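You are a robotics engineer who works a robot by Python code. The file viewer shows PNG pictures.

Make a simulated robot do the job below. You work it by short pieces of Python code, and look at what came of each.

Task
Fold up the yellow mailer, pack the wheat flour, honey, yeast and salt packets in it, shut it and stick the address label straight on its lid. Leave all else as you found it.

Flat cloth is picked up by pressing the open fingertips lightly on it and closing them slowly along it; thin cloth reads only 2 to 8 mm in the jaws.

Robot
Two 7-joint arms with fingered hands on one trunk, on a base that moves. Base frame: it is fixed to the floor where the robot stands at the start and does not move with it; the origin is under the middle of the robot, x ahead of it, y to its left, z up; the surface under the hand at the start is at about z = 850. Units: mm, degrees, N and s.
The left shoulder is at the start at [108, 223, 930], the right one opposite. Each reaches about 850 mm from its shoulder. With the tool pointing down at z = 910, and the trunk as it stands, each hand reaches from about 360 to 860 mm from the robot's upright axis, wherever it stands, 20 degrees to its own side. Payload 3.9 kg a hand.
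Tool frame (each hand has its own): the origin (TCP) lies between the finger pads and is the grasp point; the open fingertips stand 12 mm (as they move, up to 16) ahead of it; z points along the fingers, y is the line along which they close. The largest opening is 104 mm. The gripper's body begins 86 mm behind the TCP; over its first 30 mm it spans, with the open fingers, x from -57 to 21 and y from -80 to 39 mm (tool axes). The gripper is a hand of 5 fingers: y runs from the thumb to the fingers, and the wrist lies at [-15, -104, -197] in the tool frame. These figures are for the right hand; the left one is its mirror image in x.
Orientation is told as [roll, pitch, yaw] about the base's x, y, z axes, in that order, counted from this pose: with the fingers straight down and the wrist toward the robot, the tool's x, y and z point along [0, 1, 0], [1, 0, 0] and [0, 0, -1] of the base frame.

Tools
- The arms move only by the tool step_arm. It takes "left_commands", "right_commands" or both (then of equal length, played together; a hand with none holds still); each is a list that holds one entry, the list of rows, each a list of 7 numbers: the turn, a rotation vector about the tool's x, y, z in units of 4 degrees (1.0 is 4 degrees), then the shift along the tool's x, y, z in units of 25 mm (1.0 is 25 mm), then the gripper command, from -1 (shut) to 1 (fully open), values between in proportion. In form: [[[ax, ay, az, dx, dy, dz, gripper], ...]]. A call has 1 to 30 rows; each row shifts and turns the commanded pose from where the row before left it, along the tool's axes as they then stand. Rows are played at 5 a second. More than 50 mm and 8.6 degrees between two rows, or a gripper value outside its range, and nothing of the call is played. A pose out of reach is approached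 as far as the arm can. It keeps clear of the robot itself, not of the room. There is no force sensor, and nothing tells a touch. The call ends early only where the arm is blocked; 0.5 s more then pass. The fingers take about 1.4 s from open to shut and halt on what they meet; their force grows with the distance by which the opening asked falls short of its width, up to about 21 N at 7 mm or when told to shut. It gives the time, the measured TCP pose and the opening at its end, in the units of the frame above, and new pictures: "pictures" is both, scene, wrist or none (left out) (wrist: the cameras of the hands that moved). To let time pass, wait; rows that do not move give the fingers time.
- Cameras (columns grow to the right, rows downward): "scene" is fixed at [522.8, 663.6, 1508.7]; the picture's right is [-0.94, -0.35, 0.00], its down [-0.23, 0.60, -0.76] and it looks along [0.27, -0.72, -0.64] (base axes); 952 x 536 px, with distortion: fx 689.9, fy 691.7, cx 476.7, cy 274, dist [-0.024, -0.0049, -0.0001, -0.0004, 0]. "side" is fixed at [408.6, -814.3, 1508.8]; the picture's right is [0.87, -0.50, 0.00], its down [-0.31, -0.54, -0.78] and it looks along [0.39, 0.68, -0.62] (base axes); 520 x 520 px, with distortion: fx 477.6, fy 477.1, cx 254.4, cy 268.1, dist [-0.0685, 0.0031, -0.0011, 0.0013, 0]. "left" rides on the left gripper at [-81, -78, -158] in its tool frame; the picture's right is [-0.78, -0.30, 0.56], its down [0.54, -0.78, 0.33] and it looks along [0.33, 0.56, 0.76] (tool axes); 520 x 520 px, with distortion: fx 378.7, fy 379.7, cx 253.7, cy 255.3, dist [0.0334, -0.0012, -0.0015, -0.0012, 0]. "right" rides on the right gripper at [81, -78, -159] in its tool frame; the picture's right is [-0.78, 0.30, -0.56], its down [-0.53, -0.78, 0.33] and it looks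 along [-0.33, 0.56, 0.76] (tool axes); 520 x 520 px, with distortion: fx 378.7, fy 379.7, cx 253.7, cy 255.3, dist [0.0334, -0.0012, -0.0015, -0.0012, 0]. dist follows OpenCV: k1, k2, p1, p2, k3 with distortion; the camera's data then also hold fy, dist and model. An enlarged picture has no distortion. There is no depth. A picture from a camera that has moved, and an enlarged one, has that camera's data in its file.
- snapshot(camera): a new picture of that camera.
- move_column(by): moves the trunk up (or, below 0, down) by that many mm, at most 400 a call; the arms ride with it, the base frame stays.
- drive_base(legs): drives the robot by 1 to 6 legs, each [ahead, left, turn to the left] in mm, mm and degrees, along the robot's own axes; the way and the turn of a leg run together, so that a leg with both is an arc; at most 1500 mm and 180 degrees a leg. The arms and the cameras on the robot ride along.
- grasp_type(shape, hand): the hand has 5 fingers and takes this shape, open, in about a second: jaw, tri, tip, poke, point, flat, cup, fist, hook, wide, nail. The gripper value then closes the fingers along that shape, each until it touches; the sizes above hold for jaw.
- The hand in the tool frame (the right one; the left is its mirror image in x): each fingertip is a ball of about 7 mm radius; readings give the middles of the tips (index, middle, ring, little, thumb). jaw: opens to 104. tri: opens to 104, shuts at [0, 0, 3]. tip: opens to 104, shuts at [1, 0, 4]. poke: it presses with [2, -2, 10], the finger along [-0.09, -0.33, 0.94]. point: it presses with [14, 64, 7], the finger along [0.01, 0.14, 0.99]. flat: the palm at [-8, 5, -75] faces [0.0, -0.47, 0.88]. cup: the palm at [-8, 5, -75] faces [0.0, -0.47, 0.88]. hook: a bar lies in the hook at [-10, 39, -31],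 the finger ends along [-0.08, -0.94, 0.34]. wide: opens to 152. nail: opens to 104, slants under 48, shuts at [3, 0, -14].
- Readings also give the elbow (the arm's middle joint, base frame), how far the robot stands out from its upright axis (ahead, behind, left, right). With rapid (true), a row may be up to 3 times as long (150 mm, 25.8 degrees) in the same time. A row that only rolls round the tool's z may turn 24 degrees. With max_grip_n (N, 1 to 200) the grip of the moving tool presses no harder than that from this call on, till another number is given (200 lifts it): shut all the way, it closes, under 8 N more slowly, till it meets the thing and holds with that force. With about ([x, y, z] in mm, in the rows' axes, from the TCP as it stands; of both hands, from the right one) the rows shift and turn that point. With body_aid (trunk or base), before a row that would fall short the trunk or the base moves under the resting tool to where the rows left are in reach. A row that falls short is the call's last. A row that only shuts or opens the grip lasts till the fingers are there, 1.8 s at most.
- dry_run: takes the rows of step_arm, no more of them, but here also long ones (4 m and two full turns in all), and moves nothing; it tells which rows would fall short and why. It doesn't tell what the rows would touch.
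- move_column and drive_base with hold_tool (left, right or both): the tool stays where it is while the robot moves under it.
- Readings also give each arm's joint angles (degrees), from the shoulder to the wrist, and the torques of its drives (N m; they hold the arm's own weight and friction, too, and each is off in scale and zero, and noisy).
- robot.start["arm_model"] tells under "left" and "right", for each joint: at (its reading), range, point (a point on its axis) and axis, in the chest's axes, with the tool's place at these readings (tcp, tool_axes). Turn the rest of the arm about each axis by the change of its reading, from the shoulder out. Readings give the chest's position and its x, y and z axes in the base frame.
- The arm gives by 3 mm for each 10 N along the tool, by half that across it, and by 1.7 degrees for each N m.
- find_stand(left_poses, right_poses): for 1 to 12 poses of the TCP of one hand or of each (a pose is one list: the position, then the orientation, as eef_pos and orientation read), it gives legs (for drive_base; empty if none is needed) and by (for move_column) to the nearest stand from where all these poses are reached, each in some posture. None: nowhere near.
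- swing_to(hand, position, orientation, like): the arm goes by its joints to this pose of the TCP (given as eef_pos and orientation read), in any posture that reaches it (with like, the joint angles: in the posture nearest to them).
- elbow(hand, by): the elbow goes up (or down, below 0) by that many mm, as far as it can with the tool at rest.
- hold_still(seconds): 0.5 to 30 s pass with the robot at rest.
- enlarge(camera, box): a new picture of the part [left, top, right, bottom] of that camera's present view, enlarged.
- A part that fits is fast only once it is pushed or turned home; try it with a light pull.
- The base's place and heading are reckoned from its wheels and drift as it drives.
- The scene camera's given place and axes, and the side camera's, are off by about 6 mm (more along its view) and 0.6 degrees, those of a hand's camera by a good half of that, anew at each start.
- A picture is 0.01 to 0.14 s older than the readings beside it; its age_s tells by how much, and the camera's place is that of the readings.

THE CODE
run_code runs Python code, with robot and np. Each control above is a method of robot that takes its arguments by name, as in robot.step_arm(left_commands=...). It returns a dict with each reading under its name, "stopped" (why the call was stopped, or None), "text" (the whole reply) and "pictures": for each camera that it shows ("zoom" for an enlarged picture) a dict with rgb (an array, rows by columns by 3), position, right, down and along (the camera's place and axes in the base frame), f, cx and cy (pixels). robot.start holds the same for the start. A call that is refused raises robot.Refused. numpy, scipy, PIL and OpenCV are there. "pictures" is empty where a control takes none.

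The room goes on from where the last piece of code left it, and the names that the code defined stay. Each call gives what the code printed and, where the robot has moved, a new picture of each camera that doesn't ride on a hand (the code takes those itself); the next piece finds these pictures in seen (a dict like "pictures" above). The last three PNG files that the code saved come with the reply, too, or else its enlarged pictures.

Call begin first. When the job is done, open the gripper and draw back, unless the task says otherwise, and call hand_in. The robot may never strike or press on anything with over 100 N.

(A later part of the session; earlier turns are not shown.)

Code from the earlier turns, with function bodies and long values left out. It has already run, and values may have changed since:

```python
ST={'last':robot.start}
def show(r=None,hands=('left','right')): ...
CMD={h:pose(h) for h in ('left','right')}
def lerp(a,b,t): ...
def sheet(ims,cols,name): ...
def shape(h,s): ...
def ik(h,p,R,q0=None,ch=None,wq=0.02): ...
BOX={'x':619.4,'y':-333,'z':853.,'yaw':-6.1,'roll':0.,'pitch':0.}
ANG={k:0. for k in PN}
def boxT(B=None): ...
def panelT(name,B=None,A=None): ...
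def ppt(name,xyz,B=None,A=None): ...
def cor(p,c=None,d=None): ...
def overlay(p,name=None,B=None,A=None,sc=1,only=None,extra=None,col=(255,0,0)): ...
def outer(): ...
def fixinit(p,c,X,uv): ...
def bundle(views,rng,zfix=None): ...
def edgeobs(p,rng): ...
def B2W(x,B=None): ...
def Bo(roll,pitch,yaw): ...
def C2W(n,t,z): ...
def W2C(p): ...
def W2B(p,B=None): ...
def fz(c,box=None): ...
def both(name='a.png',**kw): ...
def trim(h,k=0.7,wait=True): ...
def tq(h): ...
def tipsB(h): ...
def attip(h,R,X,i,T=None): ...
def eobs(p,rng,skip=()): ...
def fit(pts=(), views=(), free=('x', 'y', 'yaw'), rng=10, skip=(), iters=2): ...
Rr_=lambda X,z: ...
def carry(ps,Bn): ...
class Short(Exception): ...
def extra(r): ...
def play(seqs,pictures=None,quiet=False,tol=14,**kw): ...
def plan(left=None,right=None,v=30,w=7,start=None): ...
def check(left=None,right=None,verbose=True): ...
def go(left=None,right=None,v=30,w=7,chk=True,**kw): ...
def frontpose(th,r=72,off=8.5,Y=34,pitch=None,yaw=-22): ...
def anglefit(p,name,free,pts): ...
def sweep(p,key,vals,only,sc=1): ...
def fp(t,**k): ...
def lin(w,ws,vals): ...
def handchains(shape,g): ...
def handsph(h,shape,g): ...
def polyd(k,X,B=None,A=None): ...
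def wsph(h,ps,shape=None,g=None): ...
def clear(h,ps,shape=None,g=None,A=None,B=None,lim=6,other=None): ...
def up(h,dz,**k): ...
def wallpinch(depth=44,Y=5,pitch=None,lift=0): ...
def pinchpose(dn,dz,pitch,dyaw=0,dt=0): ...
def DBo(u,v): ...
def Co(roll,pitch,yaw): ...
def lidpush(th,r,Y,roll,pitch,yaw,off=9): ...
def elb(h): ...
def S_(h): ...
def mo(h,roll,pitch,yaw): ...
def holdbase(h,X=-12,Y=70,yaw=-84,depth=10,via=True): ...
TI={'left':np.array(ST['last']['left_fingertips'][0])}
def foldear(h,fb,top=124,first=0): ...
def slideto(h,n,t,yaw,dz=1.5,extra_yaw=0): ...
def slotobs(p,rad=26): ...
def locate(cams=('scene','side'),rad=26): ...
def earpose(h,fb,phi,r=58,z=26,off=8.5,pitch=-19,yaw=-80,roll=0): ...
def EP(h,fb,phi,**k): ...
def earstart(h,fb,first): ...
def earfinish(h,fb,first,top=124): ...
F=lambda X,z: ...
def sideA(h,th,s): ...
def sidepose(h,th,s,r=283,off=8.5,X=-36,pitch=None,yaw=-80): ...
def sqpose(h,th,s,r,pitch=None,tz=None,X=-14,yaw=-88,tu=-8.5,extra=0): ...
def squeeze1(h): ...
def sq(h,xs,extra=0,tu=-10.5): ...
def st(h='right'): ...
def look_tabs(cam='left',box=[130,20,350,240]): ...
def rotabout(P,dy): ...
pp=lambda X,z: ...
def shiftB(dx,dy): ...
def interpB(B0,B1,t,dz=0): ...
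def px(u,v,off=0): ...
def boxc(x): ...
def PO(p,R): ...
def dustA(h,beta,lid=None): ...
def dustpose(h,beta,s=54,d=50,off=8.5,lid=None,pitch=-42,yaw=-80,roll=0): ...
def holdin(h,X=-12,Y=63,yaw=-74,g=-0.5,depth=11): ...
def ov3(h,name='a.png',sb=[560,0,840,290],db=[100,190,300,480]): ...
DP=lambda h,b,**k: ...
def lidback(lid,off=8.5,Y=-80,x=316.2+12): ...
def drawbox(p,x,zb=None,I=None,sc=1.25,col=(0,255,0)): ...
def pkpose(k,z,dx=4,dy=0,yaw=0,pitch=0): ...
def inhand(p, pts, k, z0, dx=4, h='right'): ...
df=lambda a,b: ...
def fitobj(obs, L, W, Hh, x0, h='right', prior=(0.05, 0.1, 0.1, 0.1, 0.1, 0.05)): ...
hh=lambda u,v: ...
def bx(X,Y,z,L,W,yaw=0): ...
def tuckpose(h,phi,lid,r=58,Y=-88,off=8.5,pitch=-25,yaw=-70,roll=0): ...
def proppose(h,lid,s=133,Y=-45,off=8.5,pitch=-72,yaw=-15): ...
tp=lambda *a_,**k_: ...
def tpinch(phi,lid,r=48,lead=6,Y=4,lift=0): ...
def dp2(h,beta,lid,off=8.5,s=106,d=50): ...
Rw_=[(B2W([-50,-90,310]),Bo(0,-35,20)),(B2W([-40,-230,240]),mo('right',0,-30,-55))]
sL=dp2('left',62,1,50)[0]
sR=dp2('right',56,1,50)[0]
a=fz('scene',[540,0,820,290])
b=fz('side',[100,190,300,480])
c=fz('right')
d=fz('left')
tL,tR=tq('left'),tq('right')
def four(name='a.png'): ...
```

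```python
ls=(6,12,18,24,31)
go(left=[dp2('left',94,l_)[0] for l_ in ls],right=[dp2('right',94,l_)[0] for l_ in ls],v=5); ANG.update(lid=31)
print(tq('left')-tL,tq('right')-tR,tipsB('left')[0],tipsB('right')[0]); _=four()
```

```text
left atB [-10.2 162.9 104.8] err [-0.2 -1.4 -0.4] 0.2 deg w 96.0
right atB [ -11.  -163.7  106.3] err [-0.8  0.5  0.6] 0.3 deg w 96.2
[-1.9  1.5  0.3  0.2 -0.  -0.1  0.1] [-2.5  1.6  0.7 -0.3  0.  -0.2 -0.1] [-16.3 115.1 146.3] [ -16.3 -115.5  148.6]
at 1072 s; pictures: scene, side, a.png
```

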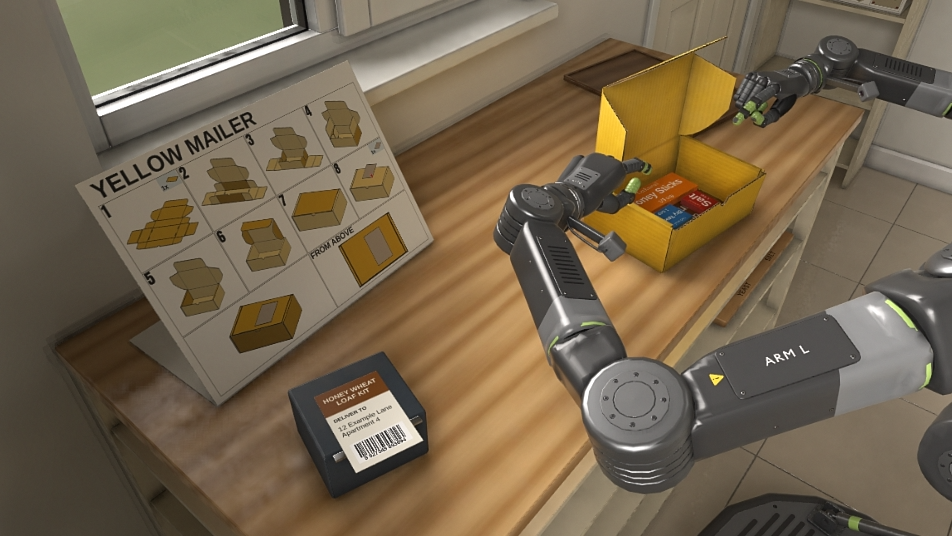

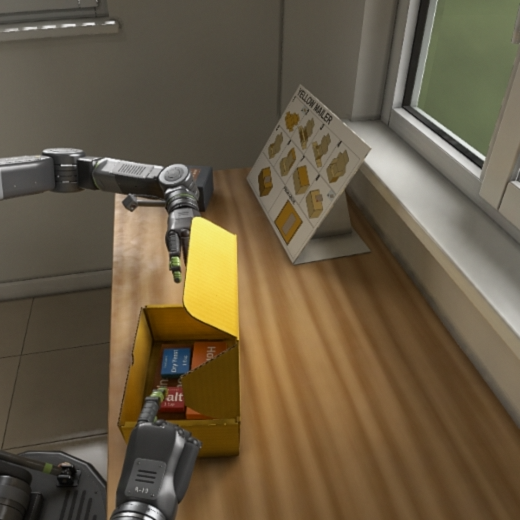

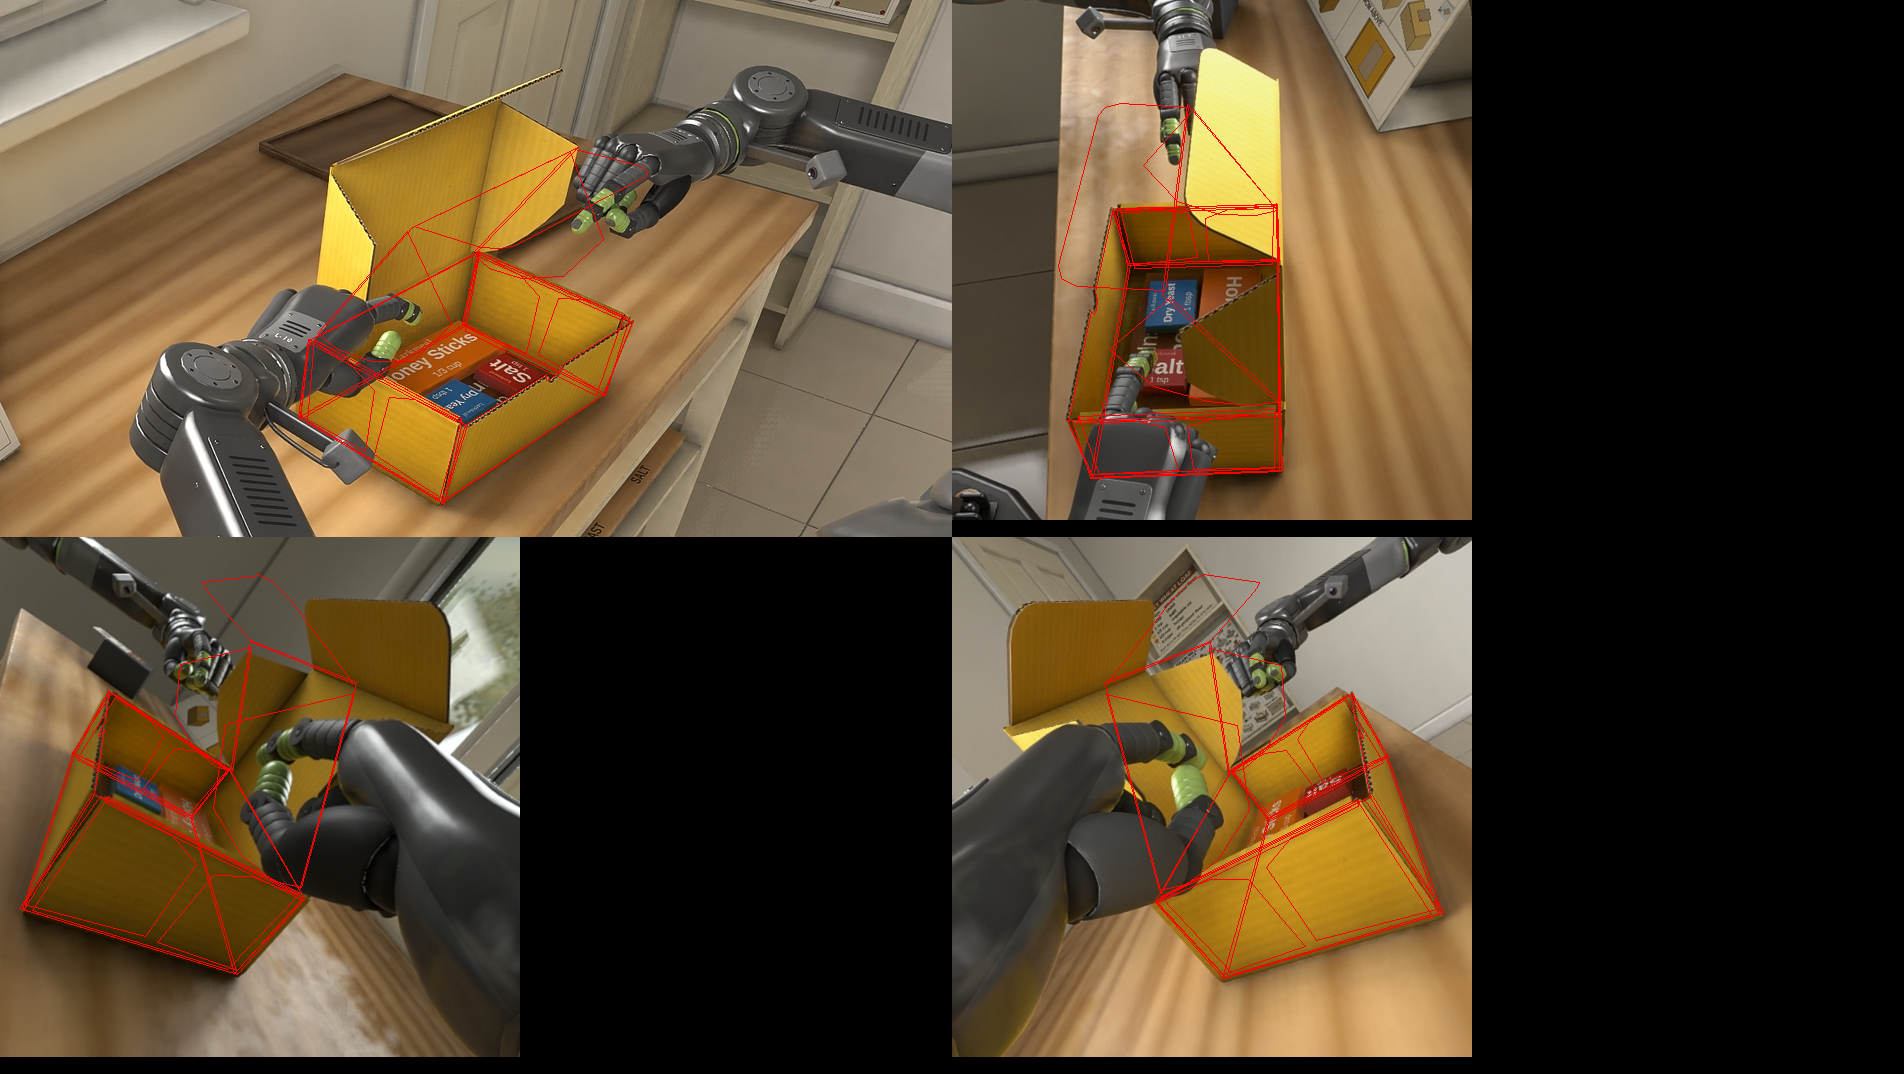

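```python
ANG.update(lid=-0.5,dustL=67,dustR=66)
def straddle(h,lid,beta=94,s=108,d=45,u=24,out=0,nb=0):
    sg=S_(h); A={**ANG,'lid':lid,'dustL':beta,'dustR':beta}
    T=ppt('dust'+('L' if sg>0 else 'R'),(162.07+s,sg*(111.36+d),-10),None,A); F=ppt('lid',(162.07+s,sg*(111.36-u),-10),None,A)
    Rl=panelT('lid',None,A)[0]; es=Rl[:,0]; en=-Rl[:,2]; el=sg*Rl[:,1]
    y=(F-T); dist=np.linalg.norm(y); y/=dist; z=np.cross(es,y); z*=-np.sign(z@el); x=np.cross(y,z); R=np.stack([x,y,z],1)
    return ((F+T)/2-z*3.5+el*out+en*nb,R,float((dist-14.5)/52-1)),A
for h in ('left','right'):
    q=ST['last'][h+'_joint angles']
    for lid,out,nb in ((0,75,6),(0,25,4),(0,0,0),(20,0,0),(40,0,0),(58,0,0),(58,60,0)):
        ps,A=straddle(h,lid,out=out,nb=nb)
        if out and lid==0: A=dict(ANG)
        q,e,er=ik(h,*ps[:2],q0=q); print(h,lid,out,q.round(0),round(e,1),round(ps[2],2),W2B(ps[0]).round(0),clear(h,ps[:2],'jaw',ps[2],A=A,lim=5))
```

```text
left 0 75 [ 66.  39. -45.  55. 145. -75.   8.] 0.0 -0.1 [ 72. 180. 189.] []
left 0 25 [ 61.  33. -35.  61. 134. -71.  14.] 0.0 -0.1 [ 70. 130. 189.] ['index3-lid(out) 2', 'middle3-lid(out) 3', 'index3-dustL(out) 3', 'middle3-dustL(out) 4', 'thumb3-dustL(out) 3']
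left 0 0 [ 58.  29. -30.  65. 127. -70.  18.] 0.0 -0.1 [ 66. 105. 189.] ['index3-lid(out) -1', 'middle3-lid(out) -1', 'ring3-lid(out) 1', 'thumb3-dustL(out) 0']
left 20 0 [ 50.  28. -21.  75. 123. -71.   2.] 0.0 -0.1 [ 30. 105. 178.] ['index3-lid(out) -1', 'middle3-lid(out) -1', 'ring3-lid(out) 1', 'thumb3-dustL(out) 0']
left 40 0 [ 42.  26. -13.  81. 120. -73. -16.] 0.0 -0.1 [ -0. 105. 154.] ['index3-lid(out) -1', 'middle3-lid(out) -1', 'ring3-lid(out) 1', 'thumb3-dustL(out) 0']
left 58 0 [ 37.  23.  -9.  84. 119. -77. -35.] 0.0 -0.1 [-19. 105. 126.] ['index3-lid(out) -1', 'middle3-lid(out) -1', 'ring3-lid(out) 1', 'thumb3-dustL(out) 0']
left 58 60 [ 37.  27.  -4.  79. 122. -84. -37.] 0.0 -0.1 [-19. 165. 126.] []
right 0 75 [ 67.  35. -43.  50. 143. -79.   7.] 0.0 -0.1 [  72. -180.  189.] []
right 0 25 [ 62.  30. -35.  57. 132. -75.  13.] 0.0 -0.1 [  70. -130.  189.] ['index3-lid(out) 2', 'middle3-lid(out) 3', 'index3-dustR(out) 3', 'middle3-dustR(out) 4', 'thumb3-dustR(out) 2']
right 0 0 [ 60.  27. -30.  61. 126. -73.  17.] 0.0 -0.1 [  66. -105.  189.] ['index3-lid(out) -1', 'middle3-lid(out) -1', 'ring3-lid(out) 1', 'thumb3-dustR(out) 0']
right 20 0 [ 51.  27. -21.  71. 122. -73.   1.] 0.0 -0.1 [  30. -105.  178.] ['index3-lid(out) -1', 'middle3-lid(out) -1', 'ring3-lid(out) 1', 'thumb3-dustR(out) 0']
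right 40 0 [ 44.  25. -14.  78. 120. -76. -17.] 0.0 -0.1 [  -0. -105.  154.] ['index3-lid(out) -1', 'middle3-lid(out) -1', 'ring3-lid(out) 1', 'thumb3-dustR(out) 0']
right 58 0 [ 39.  22.  -9.  81. 119. -79. -36.] 0.0 -0.1 [ -19. -105.  126.] ['index3-lid(out) -1', 'middle3-lid(out) -1', 'ring3-lid(out) 1', 'thumb3-dustR(out) 0']
right 58 60 [ 39.  27.  -5.  76. 123. -86. -38.] 0.0 -0.1 [ -19. -165.  126.] []
at 1072 s; pictures: none, as the robot has not moved
```

```python
ey=boxT()[0][:,1]; ex=boxT()[0][:,0]
go(left=(CMD['left'][0]+ey*110-ex*12+[0,0,20],None),right=(CMD['right'][0]-ey*110-ex*12+[0,0,20],None),v=20)
shape('left','jaw'); shape('right','jaw')
oL=straddle('left',0,out=115,nb=-10)[0]; oR=straddle('right',0,out=115,nb=-10)[0]
for t in (0.25,.5,.75,1): print(clear('left',lerp(CMD['left'],oL[:2],t),'jaw',1,lim=12),clear('right',lerp(CMD['right'],oR[:2],t),'jaw',1,lim=12))
print(check(left=[oL,straddle('left',0,out=60,nb=5)[0]],right=[oR,straddle('right',0,out=60,nb=5)[0]]))
```

```text
left atB [-22.2 273.  125.4] err [-0.3 -1.2  0.2] 0.2 deg w 96.0
right atB [ -23.7 -276.1  124.8] err [-1.5 -2.  -0.9] 0.3 deg w 96.2
[] []
[] []
[] []
[] []
True
at 1076 s; pictures: scene, side
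```

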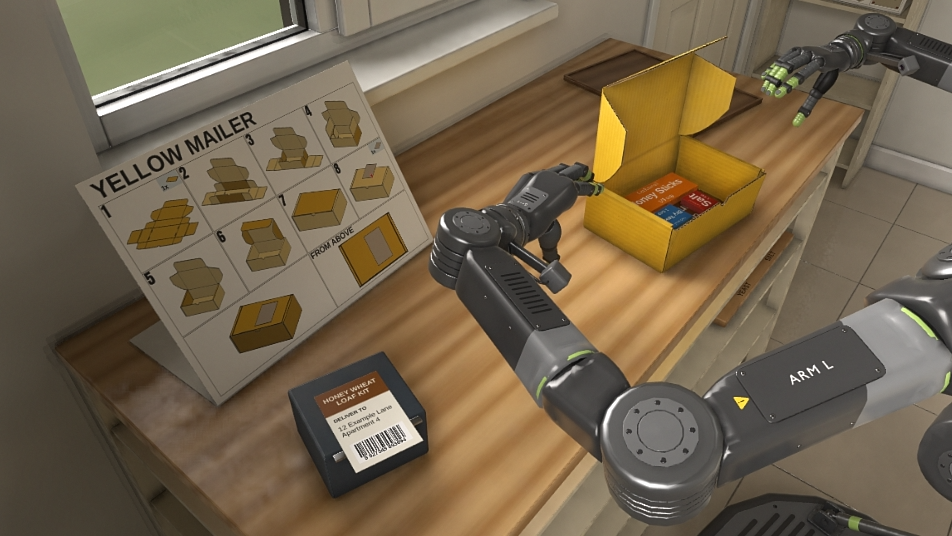

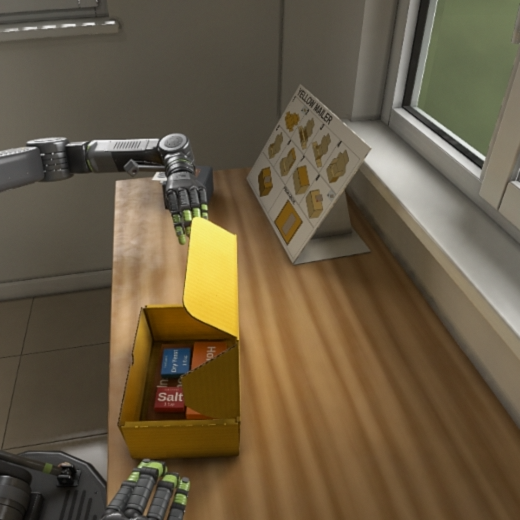

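```python
SD=lambda h,lid,**k: straddle(h,lid,**k)[0]
go(left=[oL,SD('left',0,out=60,nb=5)],right=[oR,SD('right',0,out=60,nb=5)],v=22,w=6); trim('left'); trim('right',wait=False)
print(tipsB('left')[[0,1,2,4]],tipsB('right')[[0,1,2,4]]); _=four('b.png')
tL,tR=tq('left'),tq('right')
go(left=[SD('left',0,out=25,nb=4),SD('left',0,out=0,nb=1)],right=[SD('right',0,out=25,nb=4),SD('right',0,out=0,nb=1)],v=5); ANG.update(dustL=93,dustR=93,lid=0)
print(tq('left')-tL,tq('right')-tR); print(tipsB('left')[[0,1,2,4]],tipsB('right')[[0,1,2,4]]); _=four()
```

```text
left atB [ 69.8 164.6 189.2] err [-1.2 -0.5 -0. ] 0.5 deg w 47.8
right atB [  70.8 -166.3  188.3] err [-0.2 -1.2 -0.9] 0.2 deg w 47.1
[[ 94.7 145.8 194.9]
 [ 95.  147.1 178.6]
 [ 96.3 150.7 161.5]
 [ 41.3 177.3 189.6]] [[  94.6 -148.7  194.1]
 [  96.  -148.1  176.9]
 [  97.3 -151.6  160. ]
 [  41.5 -178.2  188.5]]
left atB [ 66.9 105.7 190.1] err [-0.1  0.6  0.8] 0.3 deg w 46.9
right atB [  67.7 -104.1  190.2] err [0.7 1.  0.9] 0.2 deg w 46.7
[-0.6 -0.5  0.2  0.1  0.   0.1 -0. ] [-0.5 -0.8  0.1  0.6 -0.1  0.1 -0. ]
[[ 91.9  86.7 195.8]
 [ 92.1  87.9 179.5]
 [ 93.3  91.3 162.4]
 [ 37.  118.1 190.7]] [[  91.6  -86.5  196. ]
 [  93.   -85.9  178.8]
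 [  94.3  -89.4  161.9]
 [  38.6 -116.1  190.4]]
at 1084 s; pictures: scene, side, b.png, a.png
```

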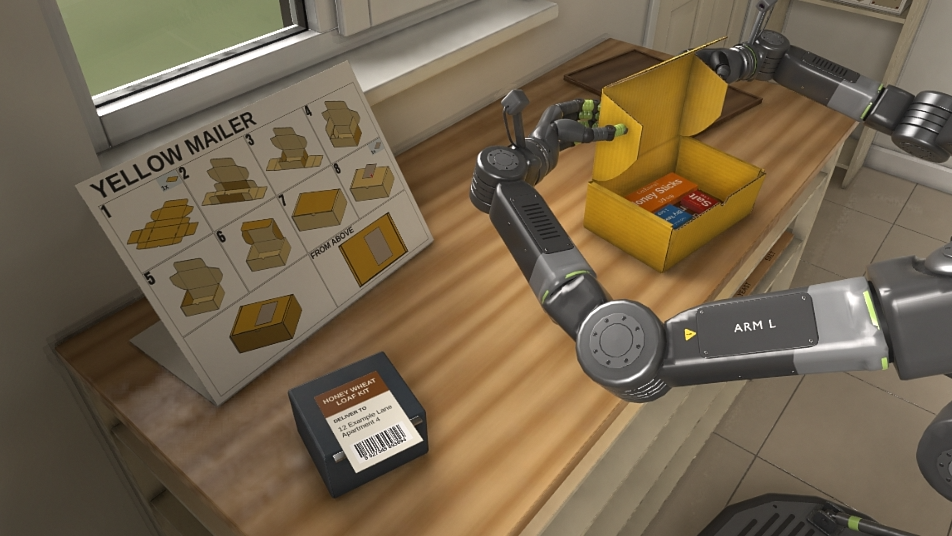

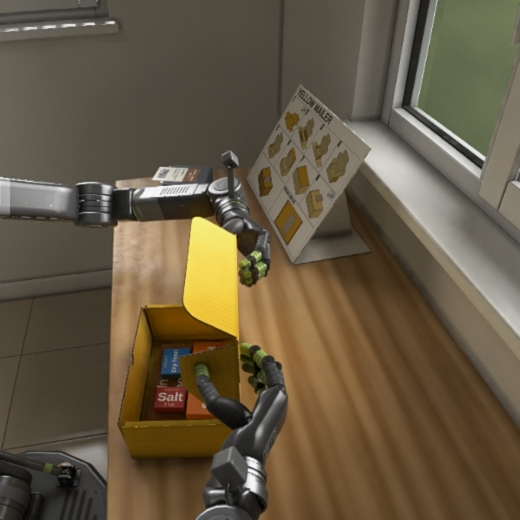

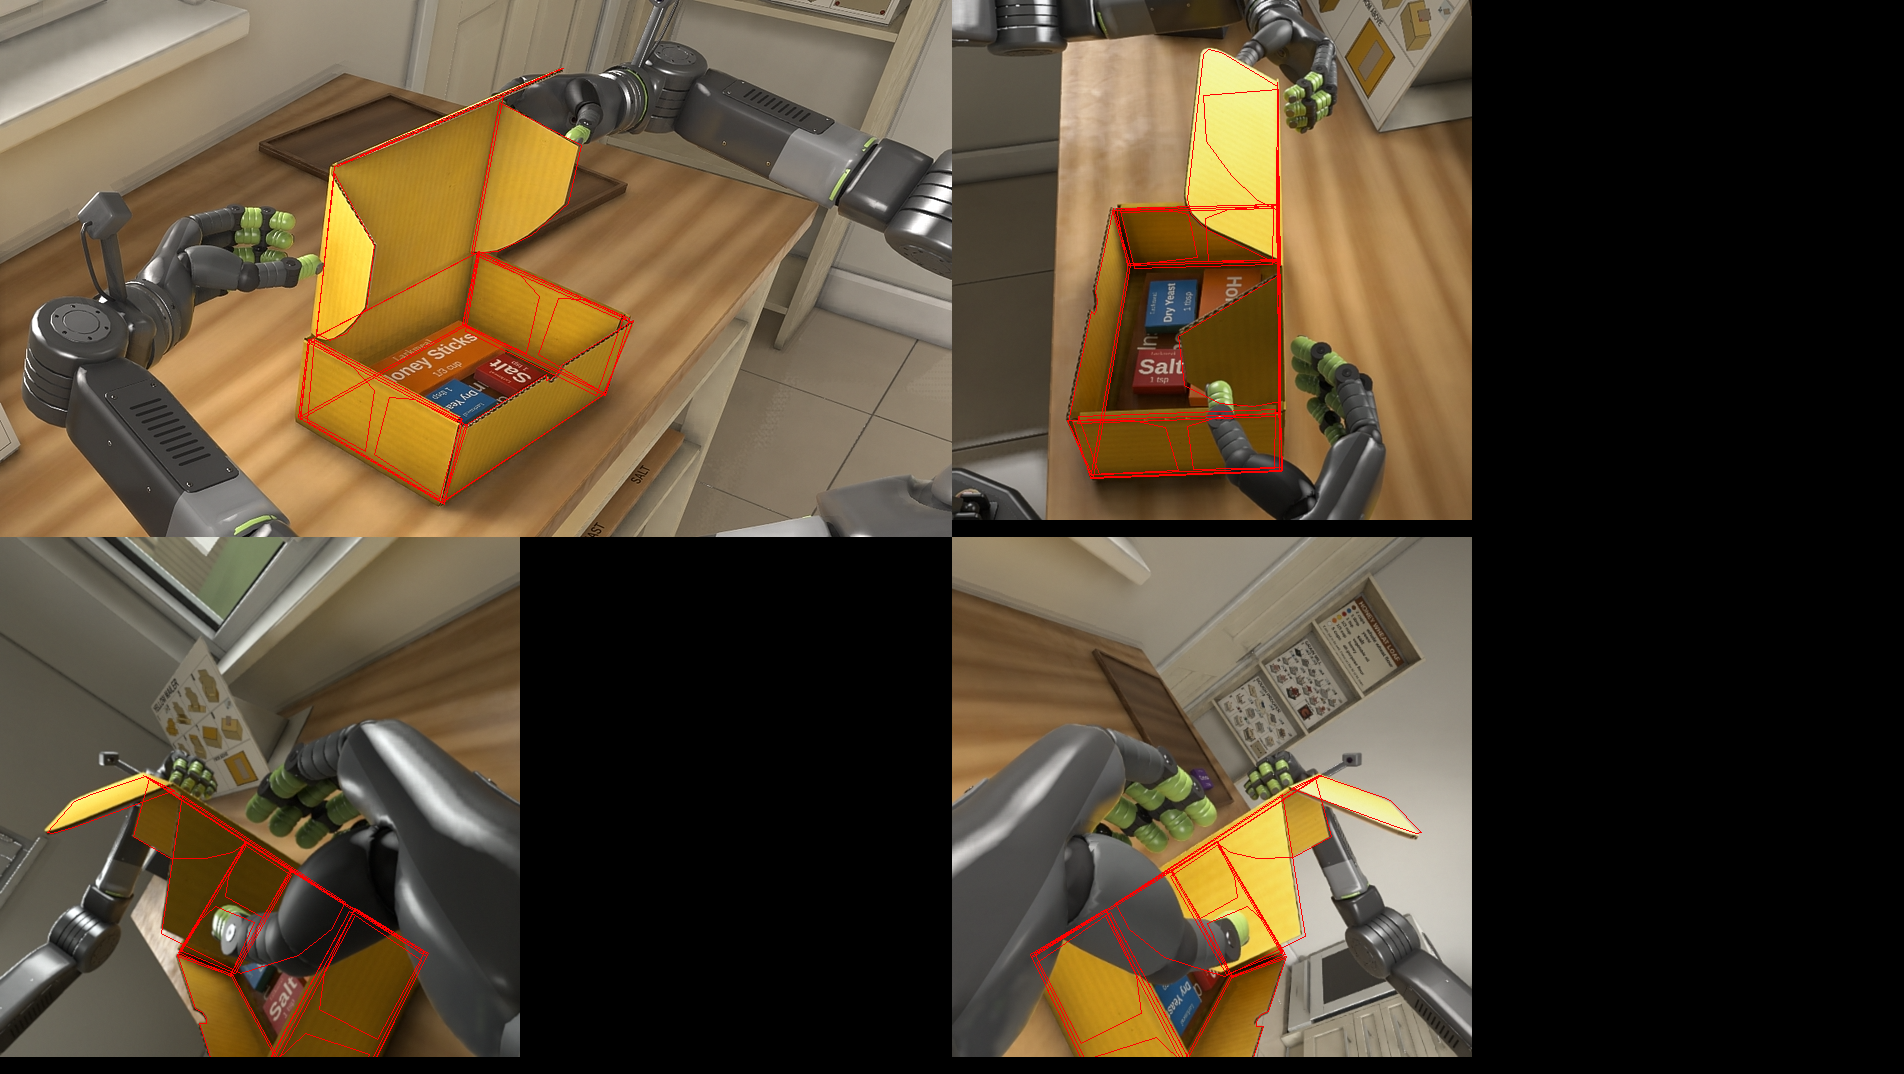

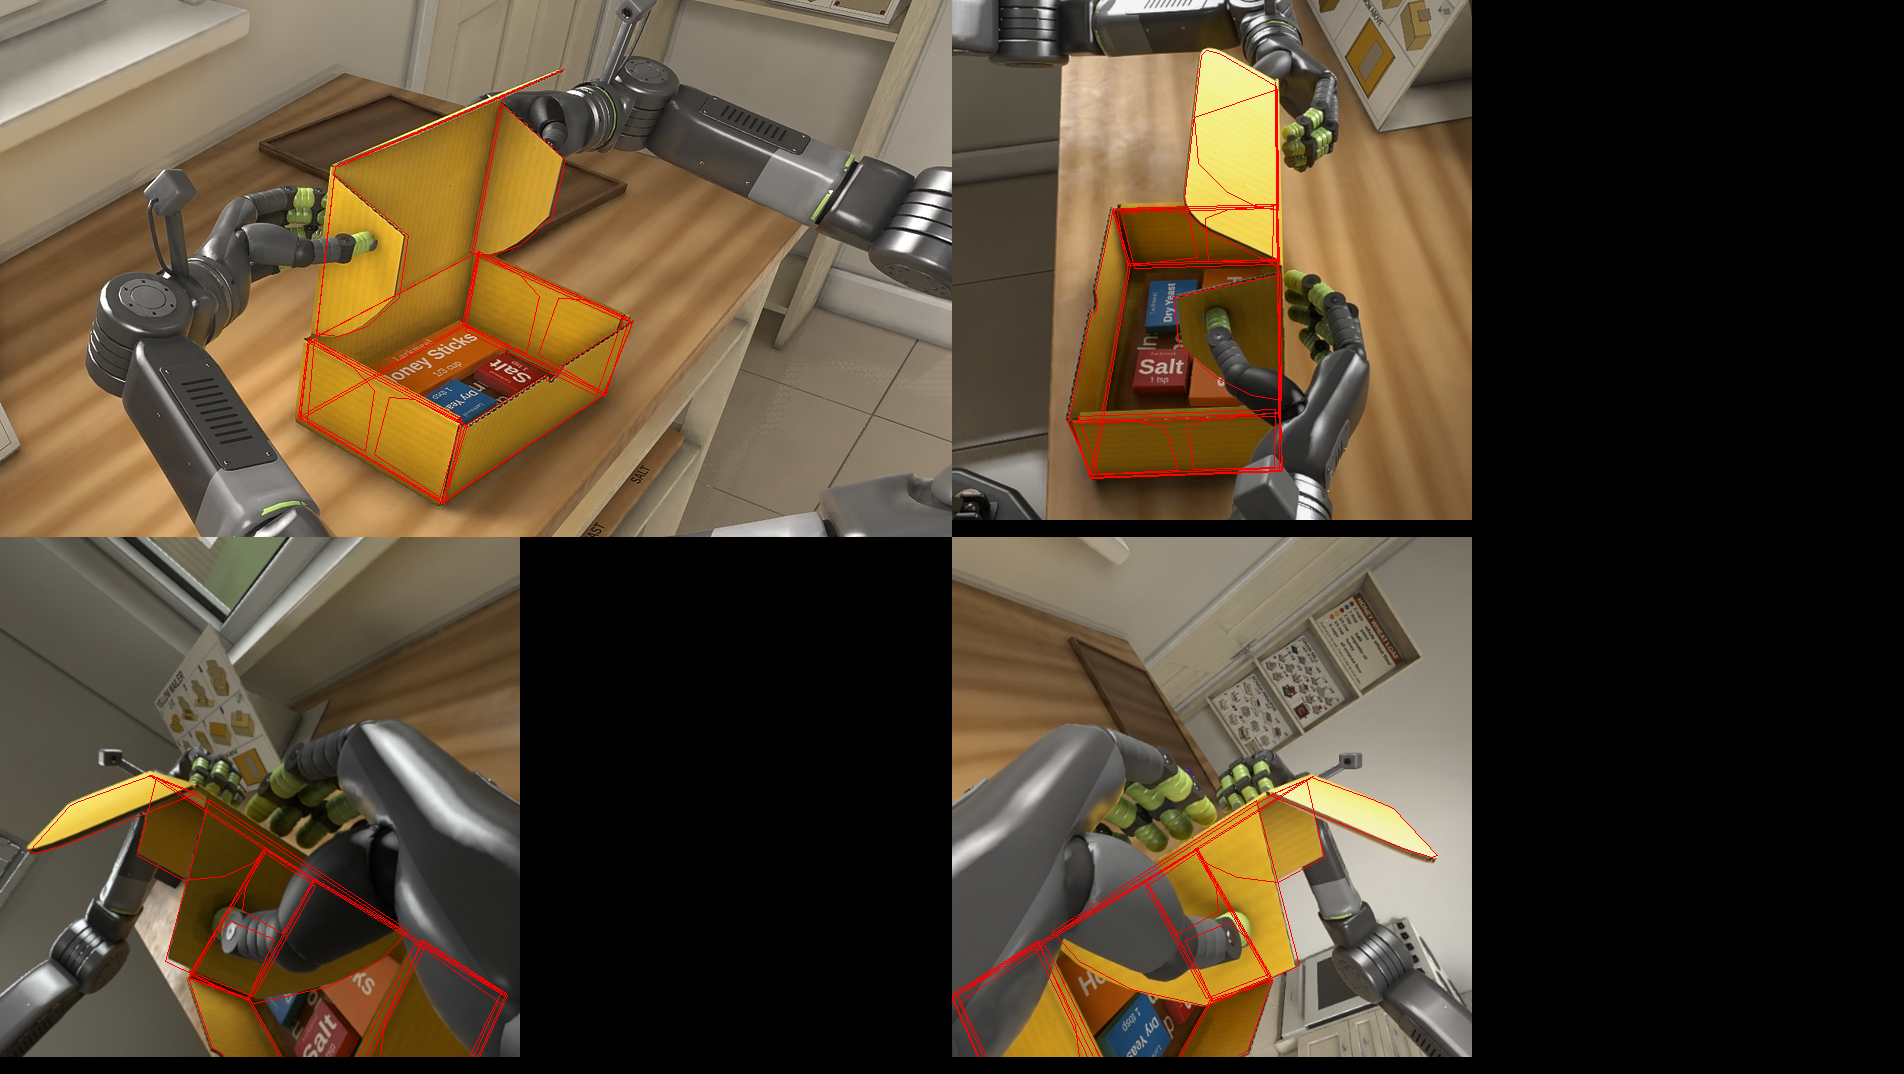

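```python
ls=(6,12,18,24,31)
go(left=[SD('left',l_,out=-0.5) for l_ in ls],right=[SD('right',l_) for l_ in ls],v=5,w=3); ANG.update(lid=31)
print(tq('left')-tL,tq('right')-tR); _=four()
```

```text
left atB [ 12.8 103.2 166.5] err [ 0.4 -1.4  0.4] 0.3 deg w 46.3
right atB [  11.1 -104.8  165.9] err [-1.3  0.3 -0.2] 0.3 deg w 47.5
[-2.1 -0.1 -0.6 -0.5 -0.3  0.1  0. ] [-2.8 -0.1 -0.7  0.2 -0.4 -0.3 -0. ]
at 1088 s; pictures: scene, side, a.png
```

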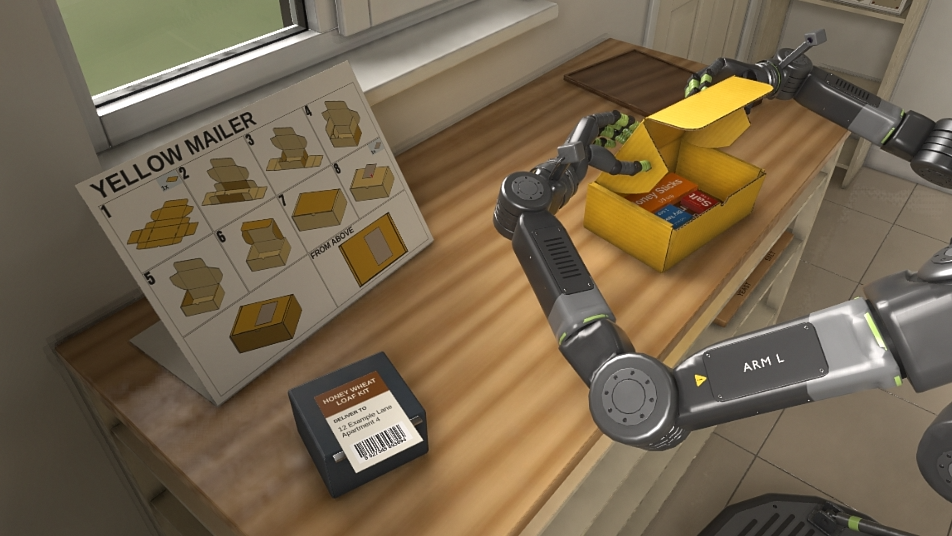

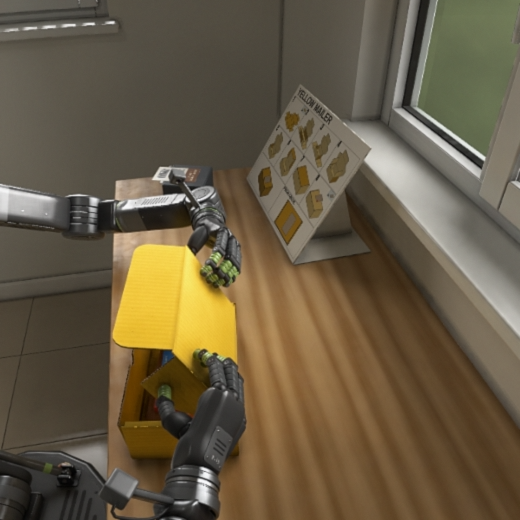

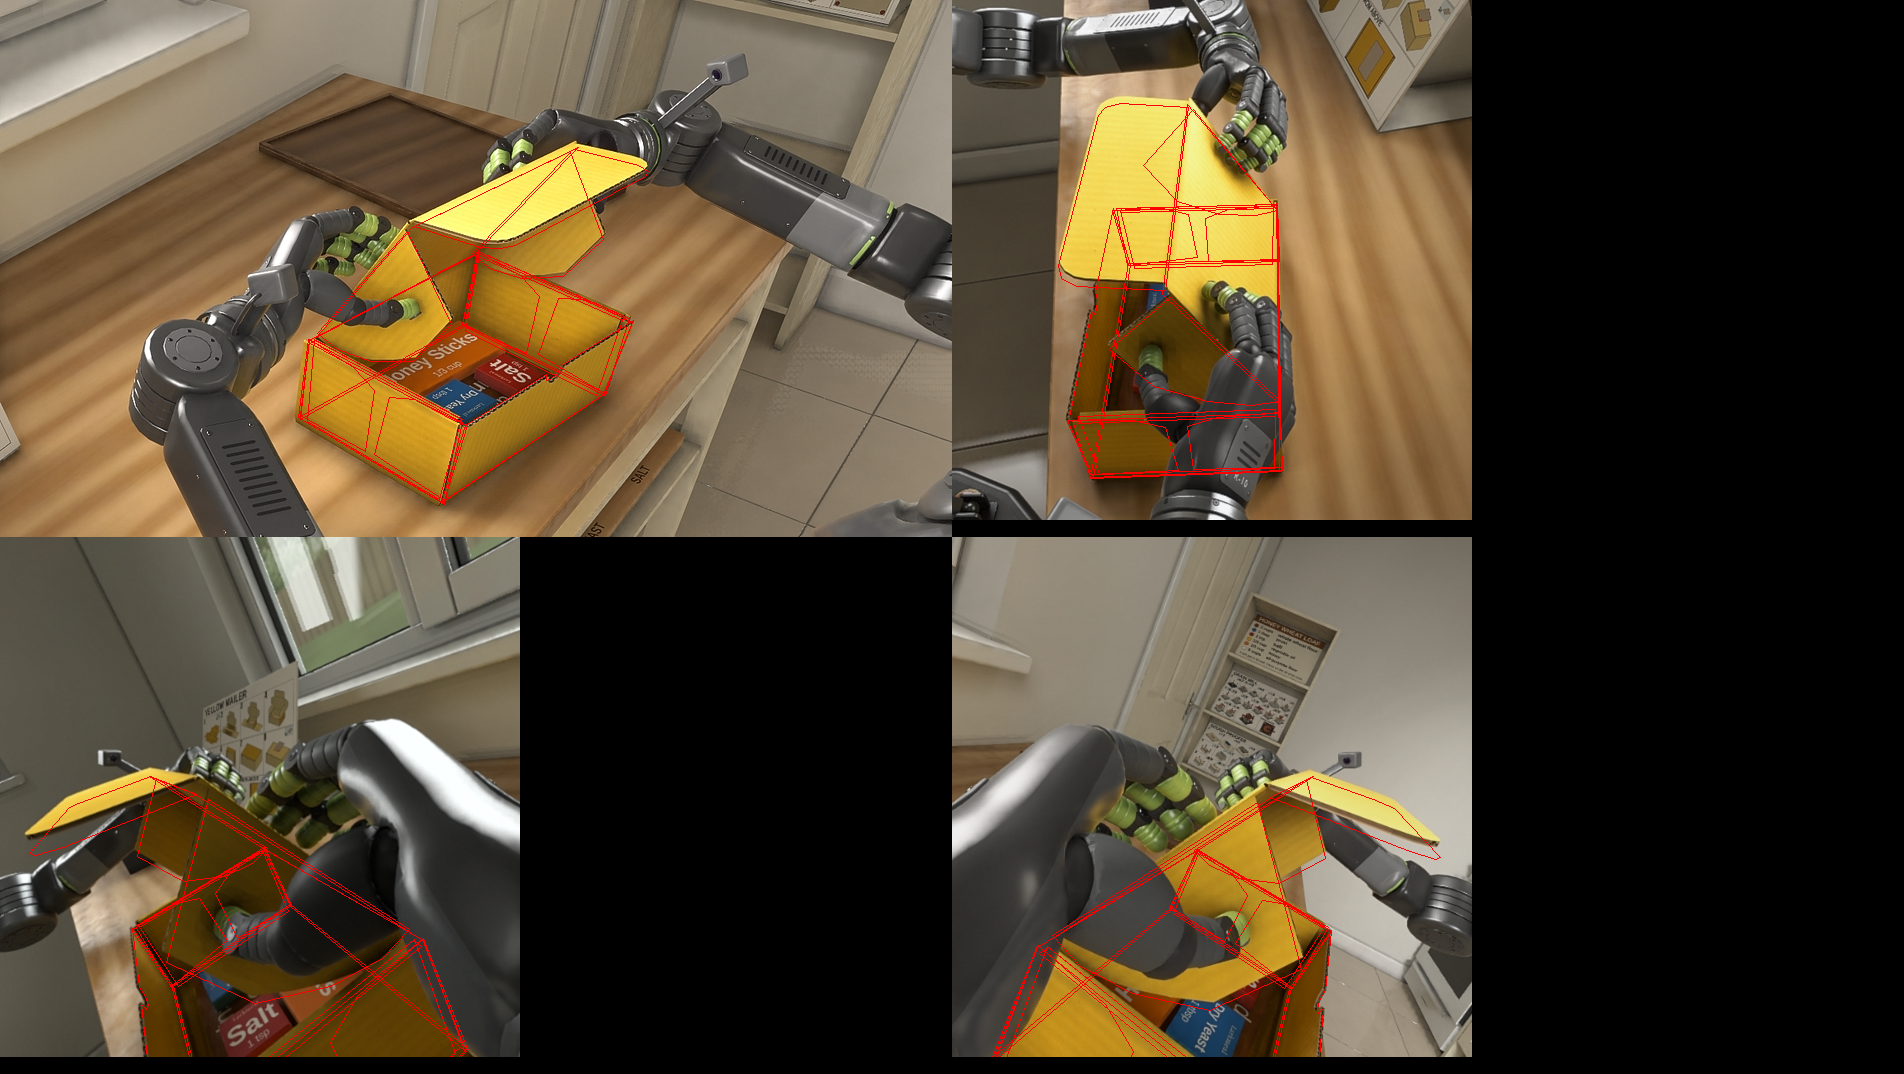

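```python
ls=(37,43,49,55,61)
go(left=[SD('left',l_,out=-0.5) for l_ in ls],right=[SD('right',l_) for l_ in ls],v=5,w=3); ANG.update(lid=59.5)
print(tq('left')-tL,tq('right')-tR,tipsB('left')[4],tipsB('right')[4]); _=four()
```

```text
left atB [-20.5 104.  120.8] err [ 0.4 -0.6  0.4] 0.1 deg w 48.0
right atB [ -22.1 -104.3  121.6] err [-1.2  0.8  1.2] 0.3 deg w 47.0
[-3.3  0.5 -0.7  0.9  0.1  0.2  0.1] [-4.2  0.4 -1.4  0.4 -0.5 -0.2 -0.1] [-35.  117.3  95.1] [ -36.8 -116.7   95.9]
at 1091 s; pictures: scene, side, a.png
```

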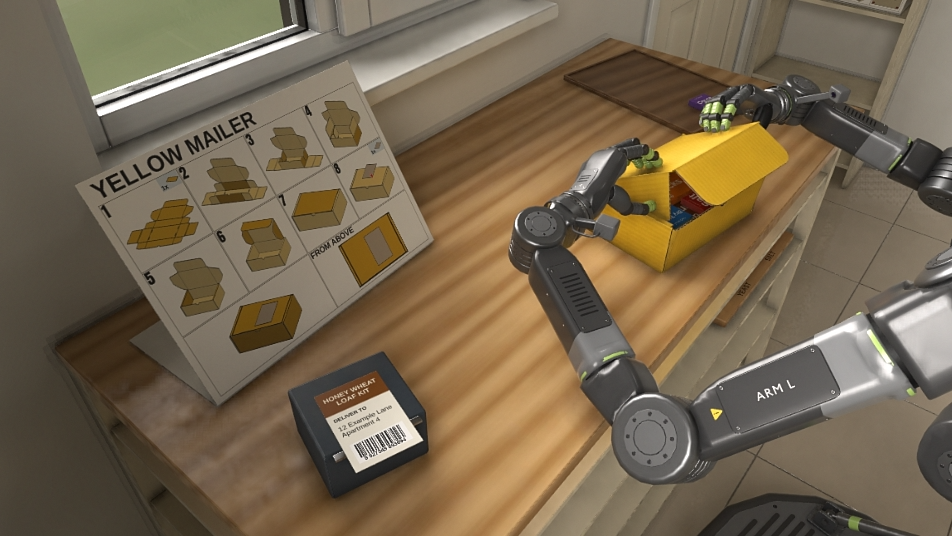

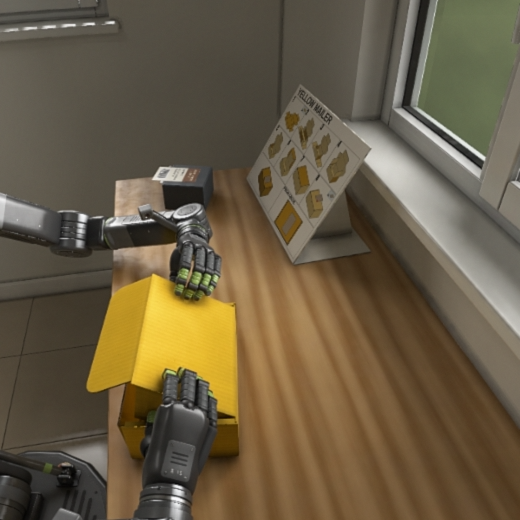

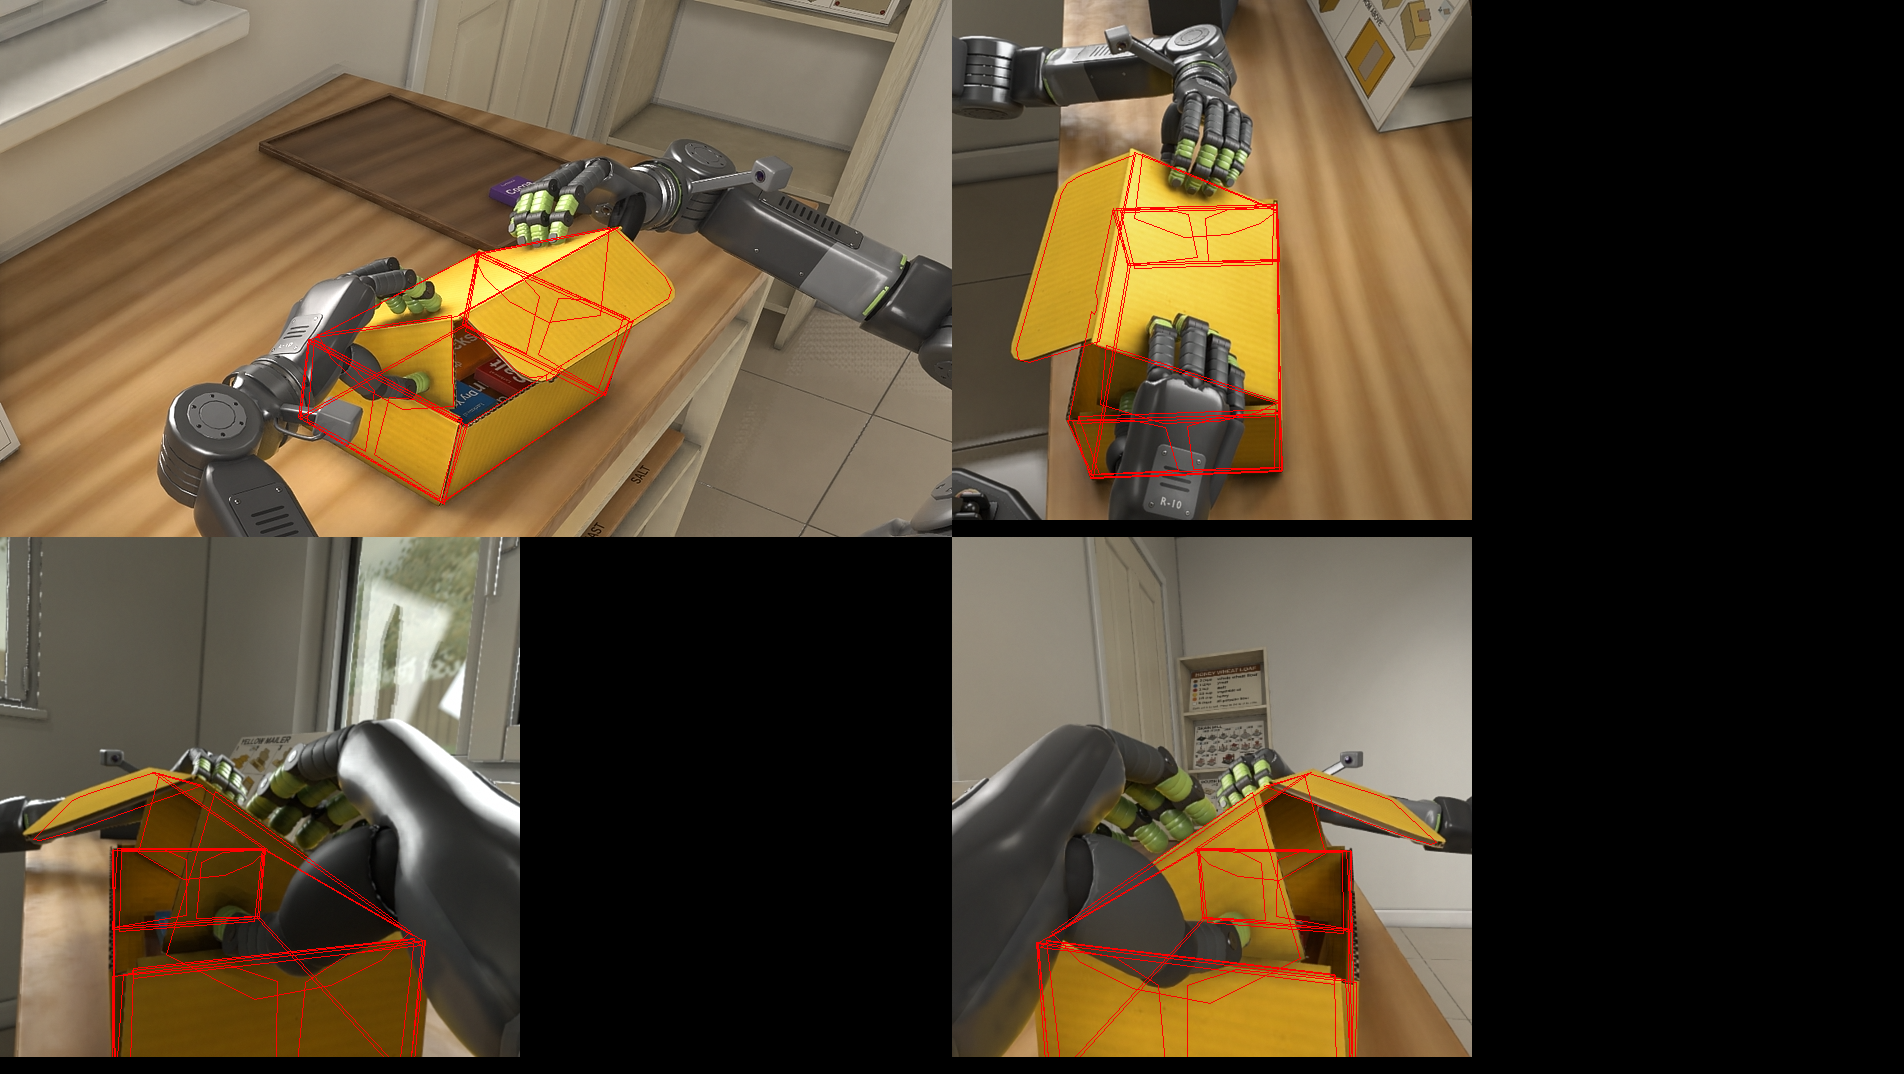

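```python
ANG.update(lid=59,tuck=53,dustL=89,dustR=89)
def tstr(al,phi,r=45,s=112,toff=8.5,foff=8.5,Y=0,dz=0):
    A={**ANG,'lid':180-al-ANG['back'],'tuck':phi}
    T=ppt('tuck',(316.19+r,Y,-1.5-toff),None,A); F=ppt('lid',(162.07+s,Y,-1.5-foff),None,A)
    y=F-T; dist=np.linalg.norm(y); y/=dist; x=boxT()[0][:,1]; z=np.cross(x,y); R=np.stack([x,y,z],1)
    return ((F+T)/2-z*3.5+[0,0,dz],R,float(np.clip((dist-14.5)/52-1,-1,1))),A
oth=wsph('left',SD('left',61,out=6)[:2],'jaw',-0.1)
stopP=(B2W([97,8,45]),mo('left',0,0,-92)); oth2=wsph('left',stopP,'jaw',-0.9)
print(ik('left',*stopP),clear('left',stopP,'jaw',-0.9,lim=10))
q=[90,30,-70,100,60,-80,60]
for al,phi,kw in ((32,53,dict(dz=60,toff=12)),(32,53,dict(toff=12)),(32,70,{}),(32,85,{}),(31,102,{}),(25,102,{}),(20,102,{}),(20,97,dict(toff=22)),(10,95,dict(toff=24,r=20,s=120)),(0,90,dict(toff=30,r=5,s=120))):
    ps,A=tstr(al,phi,**kw); q,e,er=ik('right',*ps[:2],q0=q)
    print(al,phi,q.round(0),round(e,1),'g %.2f pitch %.0f'%(ps[2],np.degrees(np.arcsin(-ps[1][2,1]))),clear('right',ps[:2],'jaw',ps[2],A=A,lim=5,other=oth),[c for c in clear('right',ps[:2],'jaw',ps[2],A=A,lim=5,other=oth2) if 'OTHER' in c])
```

```text
(array([ 81.8,   9. , -61. ,  46.4,  93.5, -80.3, -59.5]), np.float64(0.01464649814179188), np.float64(0.007051407610154117)) ['index1-back(out) 0', 'index2-back(out) 0', 'index3-back(out) 1', 'thumb1-back(out) 8', 'thumb2-back(out) 6', 'thumb3-back(out) 8', 'index1-lid(out) 1', 'index2-lid(out) 1', 'thumb1-lid(out) 7', 'thumb2-lid(out) 6']
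32 53 [114.  19. -83. 102.  80. -95.  81.] 0.0 g 0.40 pitch 7 [] []
32 53 [113.  20. -92. 107.  77. -87.  86.] 0.0 g 0.40 pitch 7 ['index3-lid(out) -0', 'middle3-lid(out) -1', 'ring3-lid(out) 3', 'thumb3-tuck(out) 4'] []
32 70 [115.  20. -97. 115.  66. -85.  96.] 0.0 g 0.28 pitch -4 ['index3-lid(out) -0', 'middle3-lid(out) -1', 'ring3-lid(out) 3', 'thumb3-tuck(out) 0'] []
32 85 [ 117.   19. -102.  120.   57.  -85.  104.] 0.0 g 0.18 pitch -12 ['index3-lid(out) -0', 'middle3-lid(out) -1', 'ring3-lid(out) 2', 'thumb3-tuck(out) 0'] []
31 102 [ 117.   17. -107.  125.   45.  -89.  113.] 0.0 g 0.03 pitch -22 ['index3-lid(out) -0', 'middle3-lid(out) -1', 'ring3-lid(out) 2', 'thumb3-tuck(out) 0'] []
25 102 [ 116.   14. -112.  128.   37.  -93.  120.] 0.0 g 0.03 pitch -28 ['index3-lid(out) -0', 'middle3-lid(out) -1', 'ring3-lid(out) 2', 'thumb3-tuck(out) 0'] []
20 102 [ 115.   11. -116.  129.   31.  -98.  125.] 0.0 g 0.03 pitch -33 ['index3-lid(out) -0', 'middle3-lid(out) -1', 'ring3-lid(out) 2', 'thumb3-tuck(out) 0'] []
20 97 [ 117.   14. -112.  128.   41.  -91.  120.] 0.0 g 0.28 pitch -24 ['index3-lid(out) -0', 'middle3-lid(out) -1', 'ring3-lid(out) 2'] []
10 95 [ 116.   15. -110.  127.   46.  -89.  118.] 0.0 g -0.05 pitch -18 ['index3-lid(out) -1', 'middle3-lid(out) -1', 'ring3-lid(out) 3'] []
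0 90 [ 114.   16. -109.  125.   51.  -85.  114.] 0.0 g -0.02 pitch -12 ['index3-lid(out) -1', 'middle3-lid(out) -1', 'ring3-lid(out) 3'] []
at 1091 s; pictures: none, as the robot has not moved
```

```python
go(left=SD('left',61,out=6),right=SD('right',61,out=6),v=3)
w0=tstr(32,53,dz=55,toff=12)[0]
Rw_=[SD('right',61,out=12,nb=12),SD('right',56,out=55,nb=25),(B2W([-45,-130,235]),mo('right',0,-10,-45),0.4),(w0[0]+boxT()[0]@[0,-25,12],w0[1],w0[2]),w0]
for i in range(len(Rw_)-1):
    for t in (.33,.66,1): print(i,t,clear('right',lerp(Rw_[i][:2],Rw_[i+1][:2],t),'jaw',0.4 if i else -0.1,lim=5,other=oth))
print(check(right=Rw_))
```

```text
left atB [-19.7 109.5 120. ] err [ 1.3 -1.6 -0.4] 0.1 deg w 47.0
right atB [ -20.6 -109.7  120.5] err [0.3 1.4 0.1] 0.2 deg w 47.1
0 0.33 []
0 0.66 []
0 1 []
1 0.33 []
1 0.66 []
1 1 []
2 0.33 []
2 0.66 []
2 1 []
3 0.33 []
3 0.66 []
3 1 []
True
at 1093 s; pictures: scene, side
```

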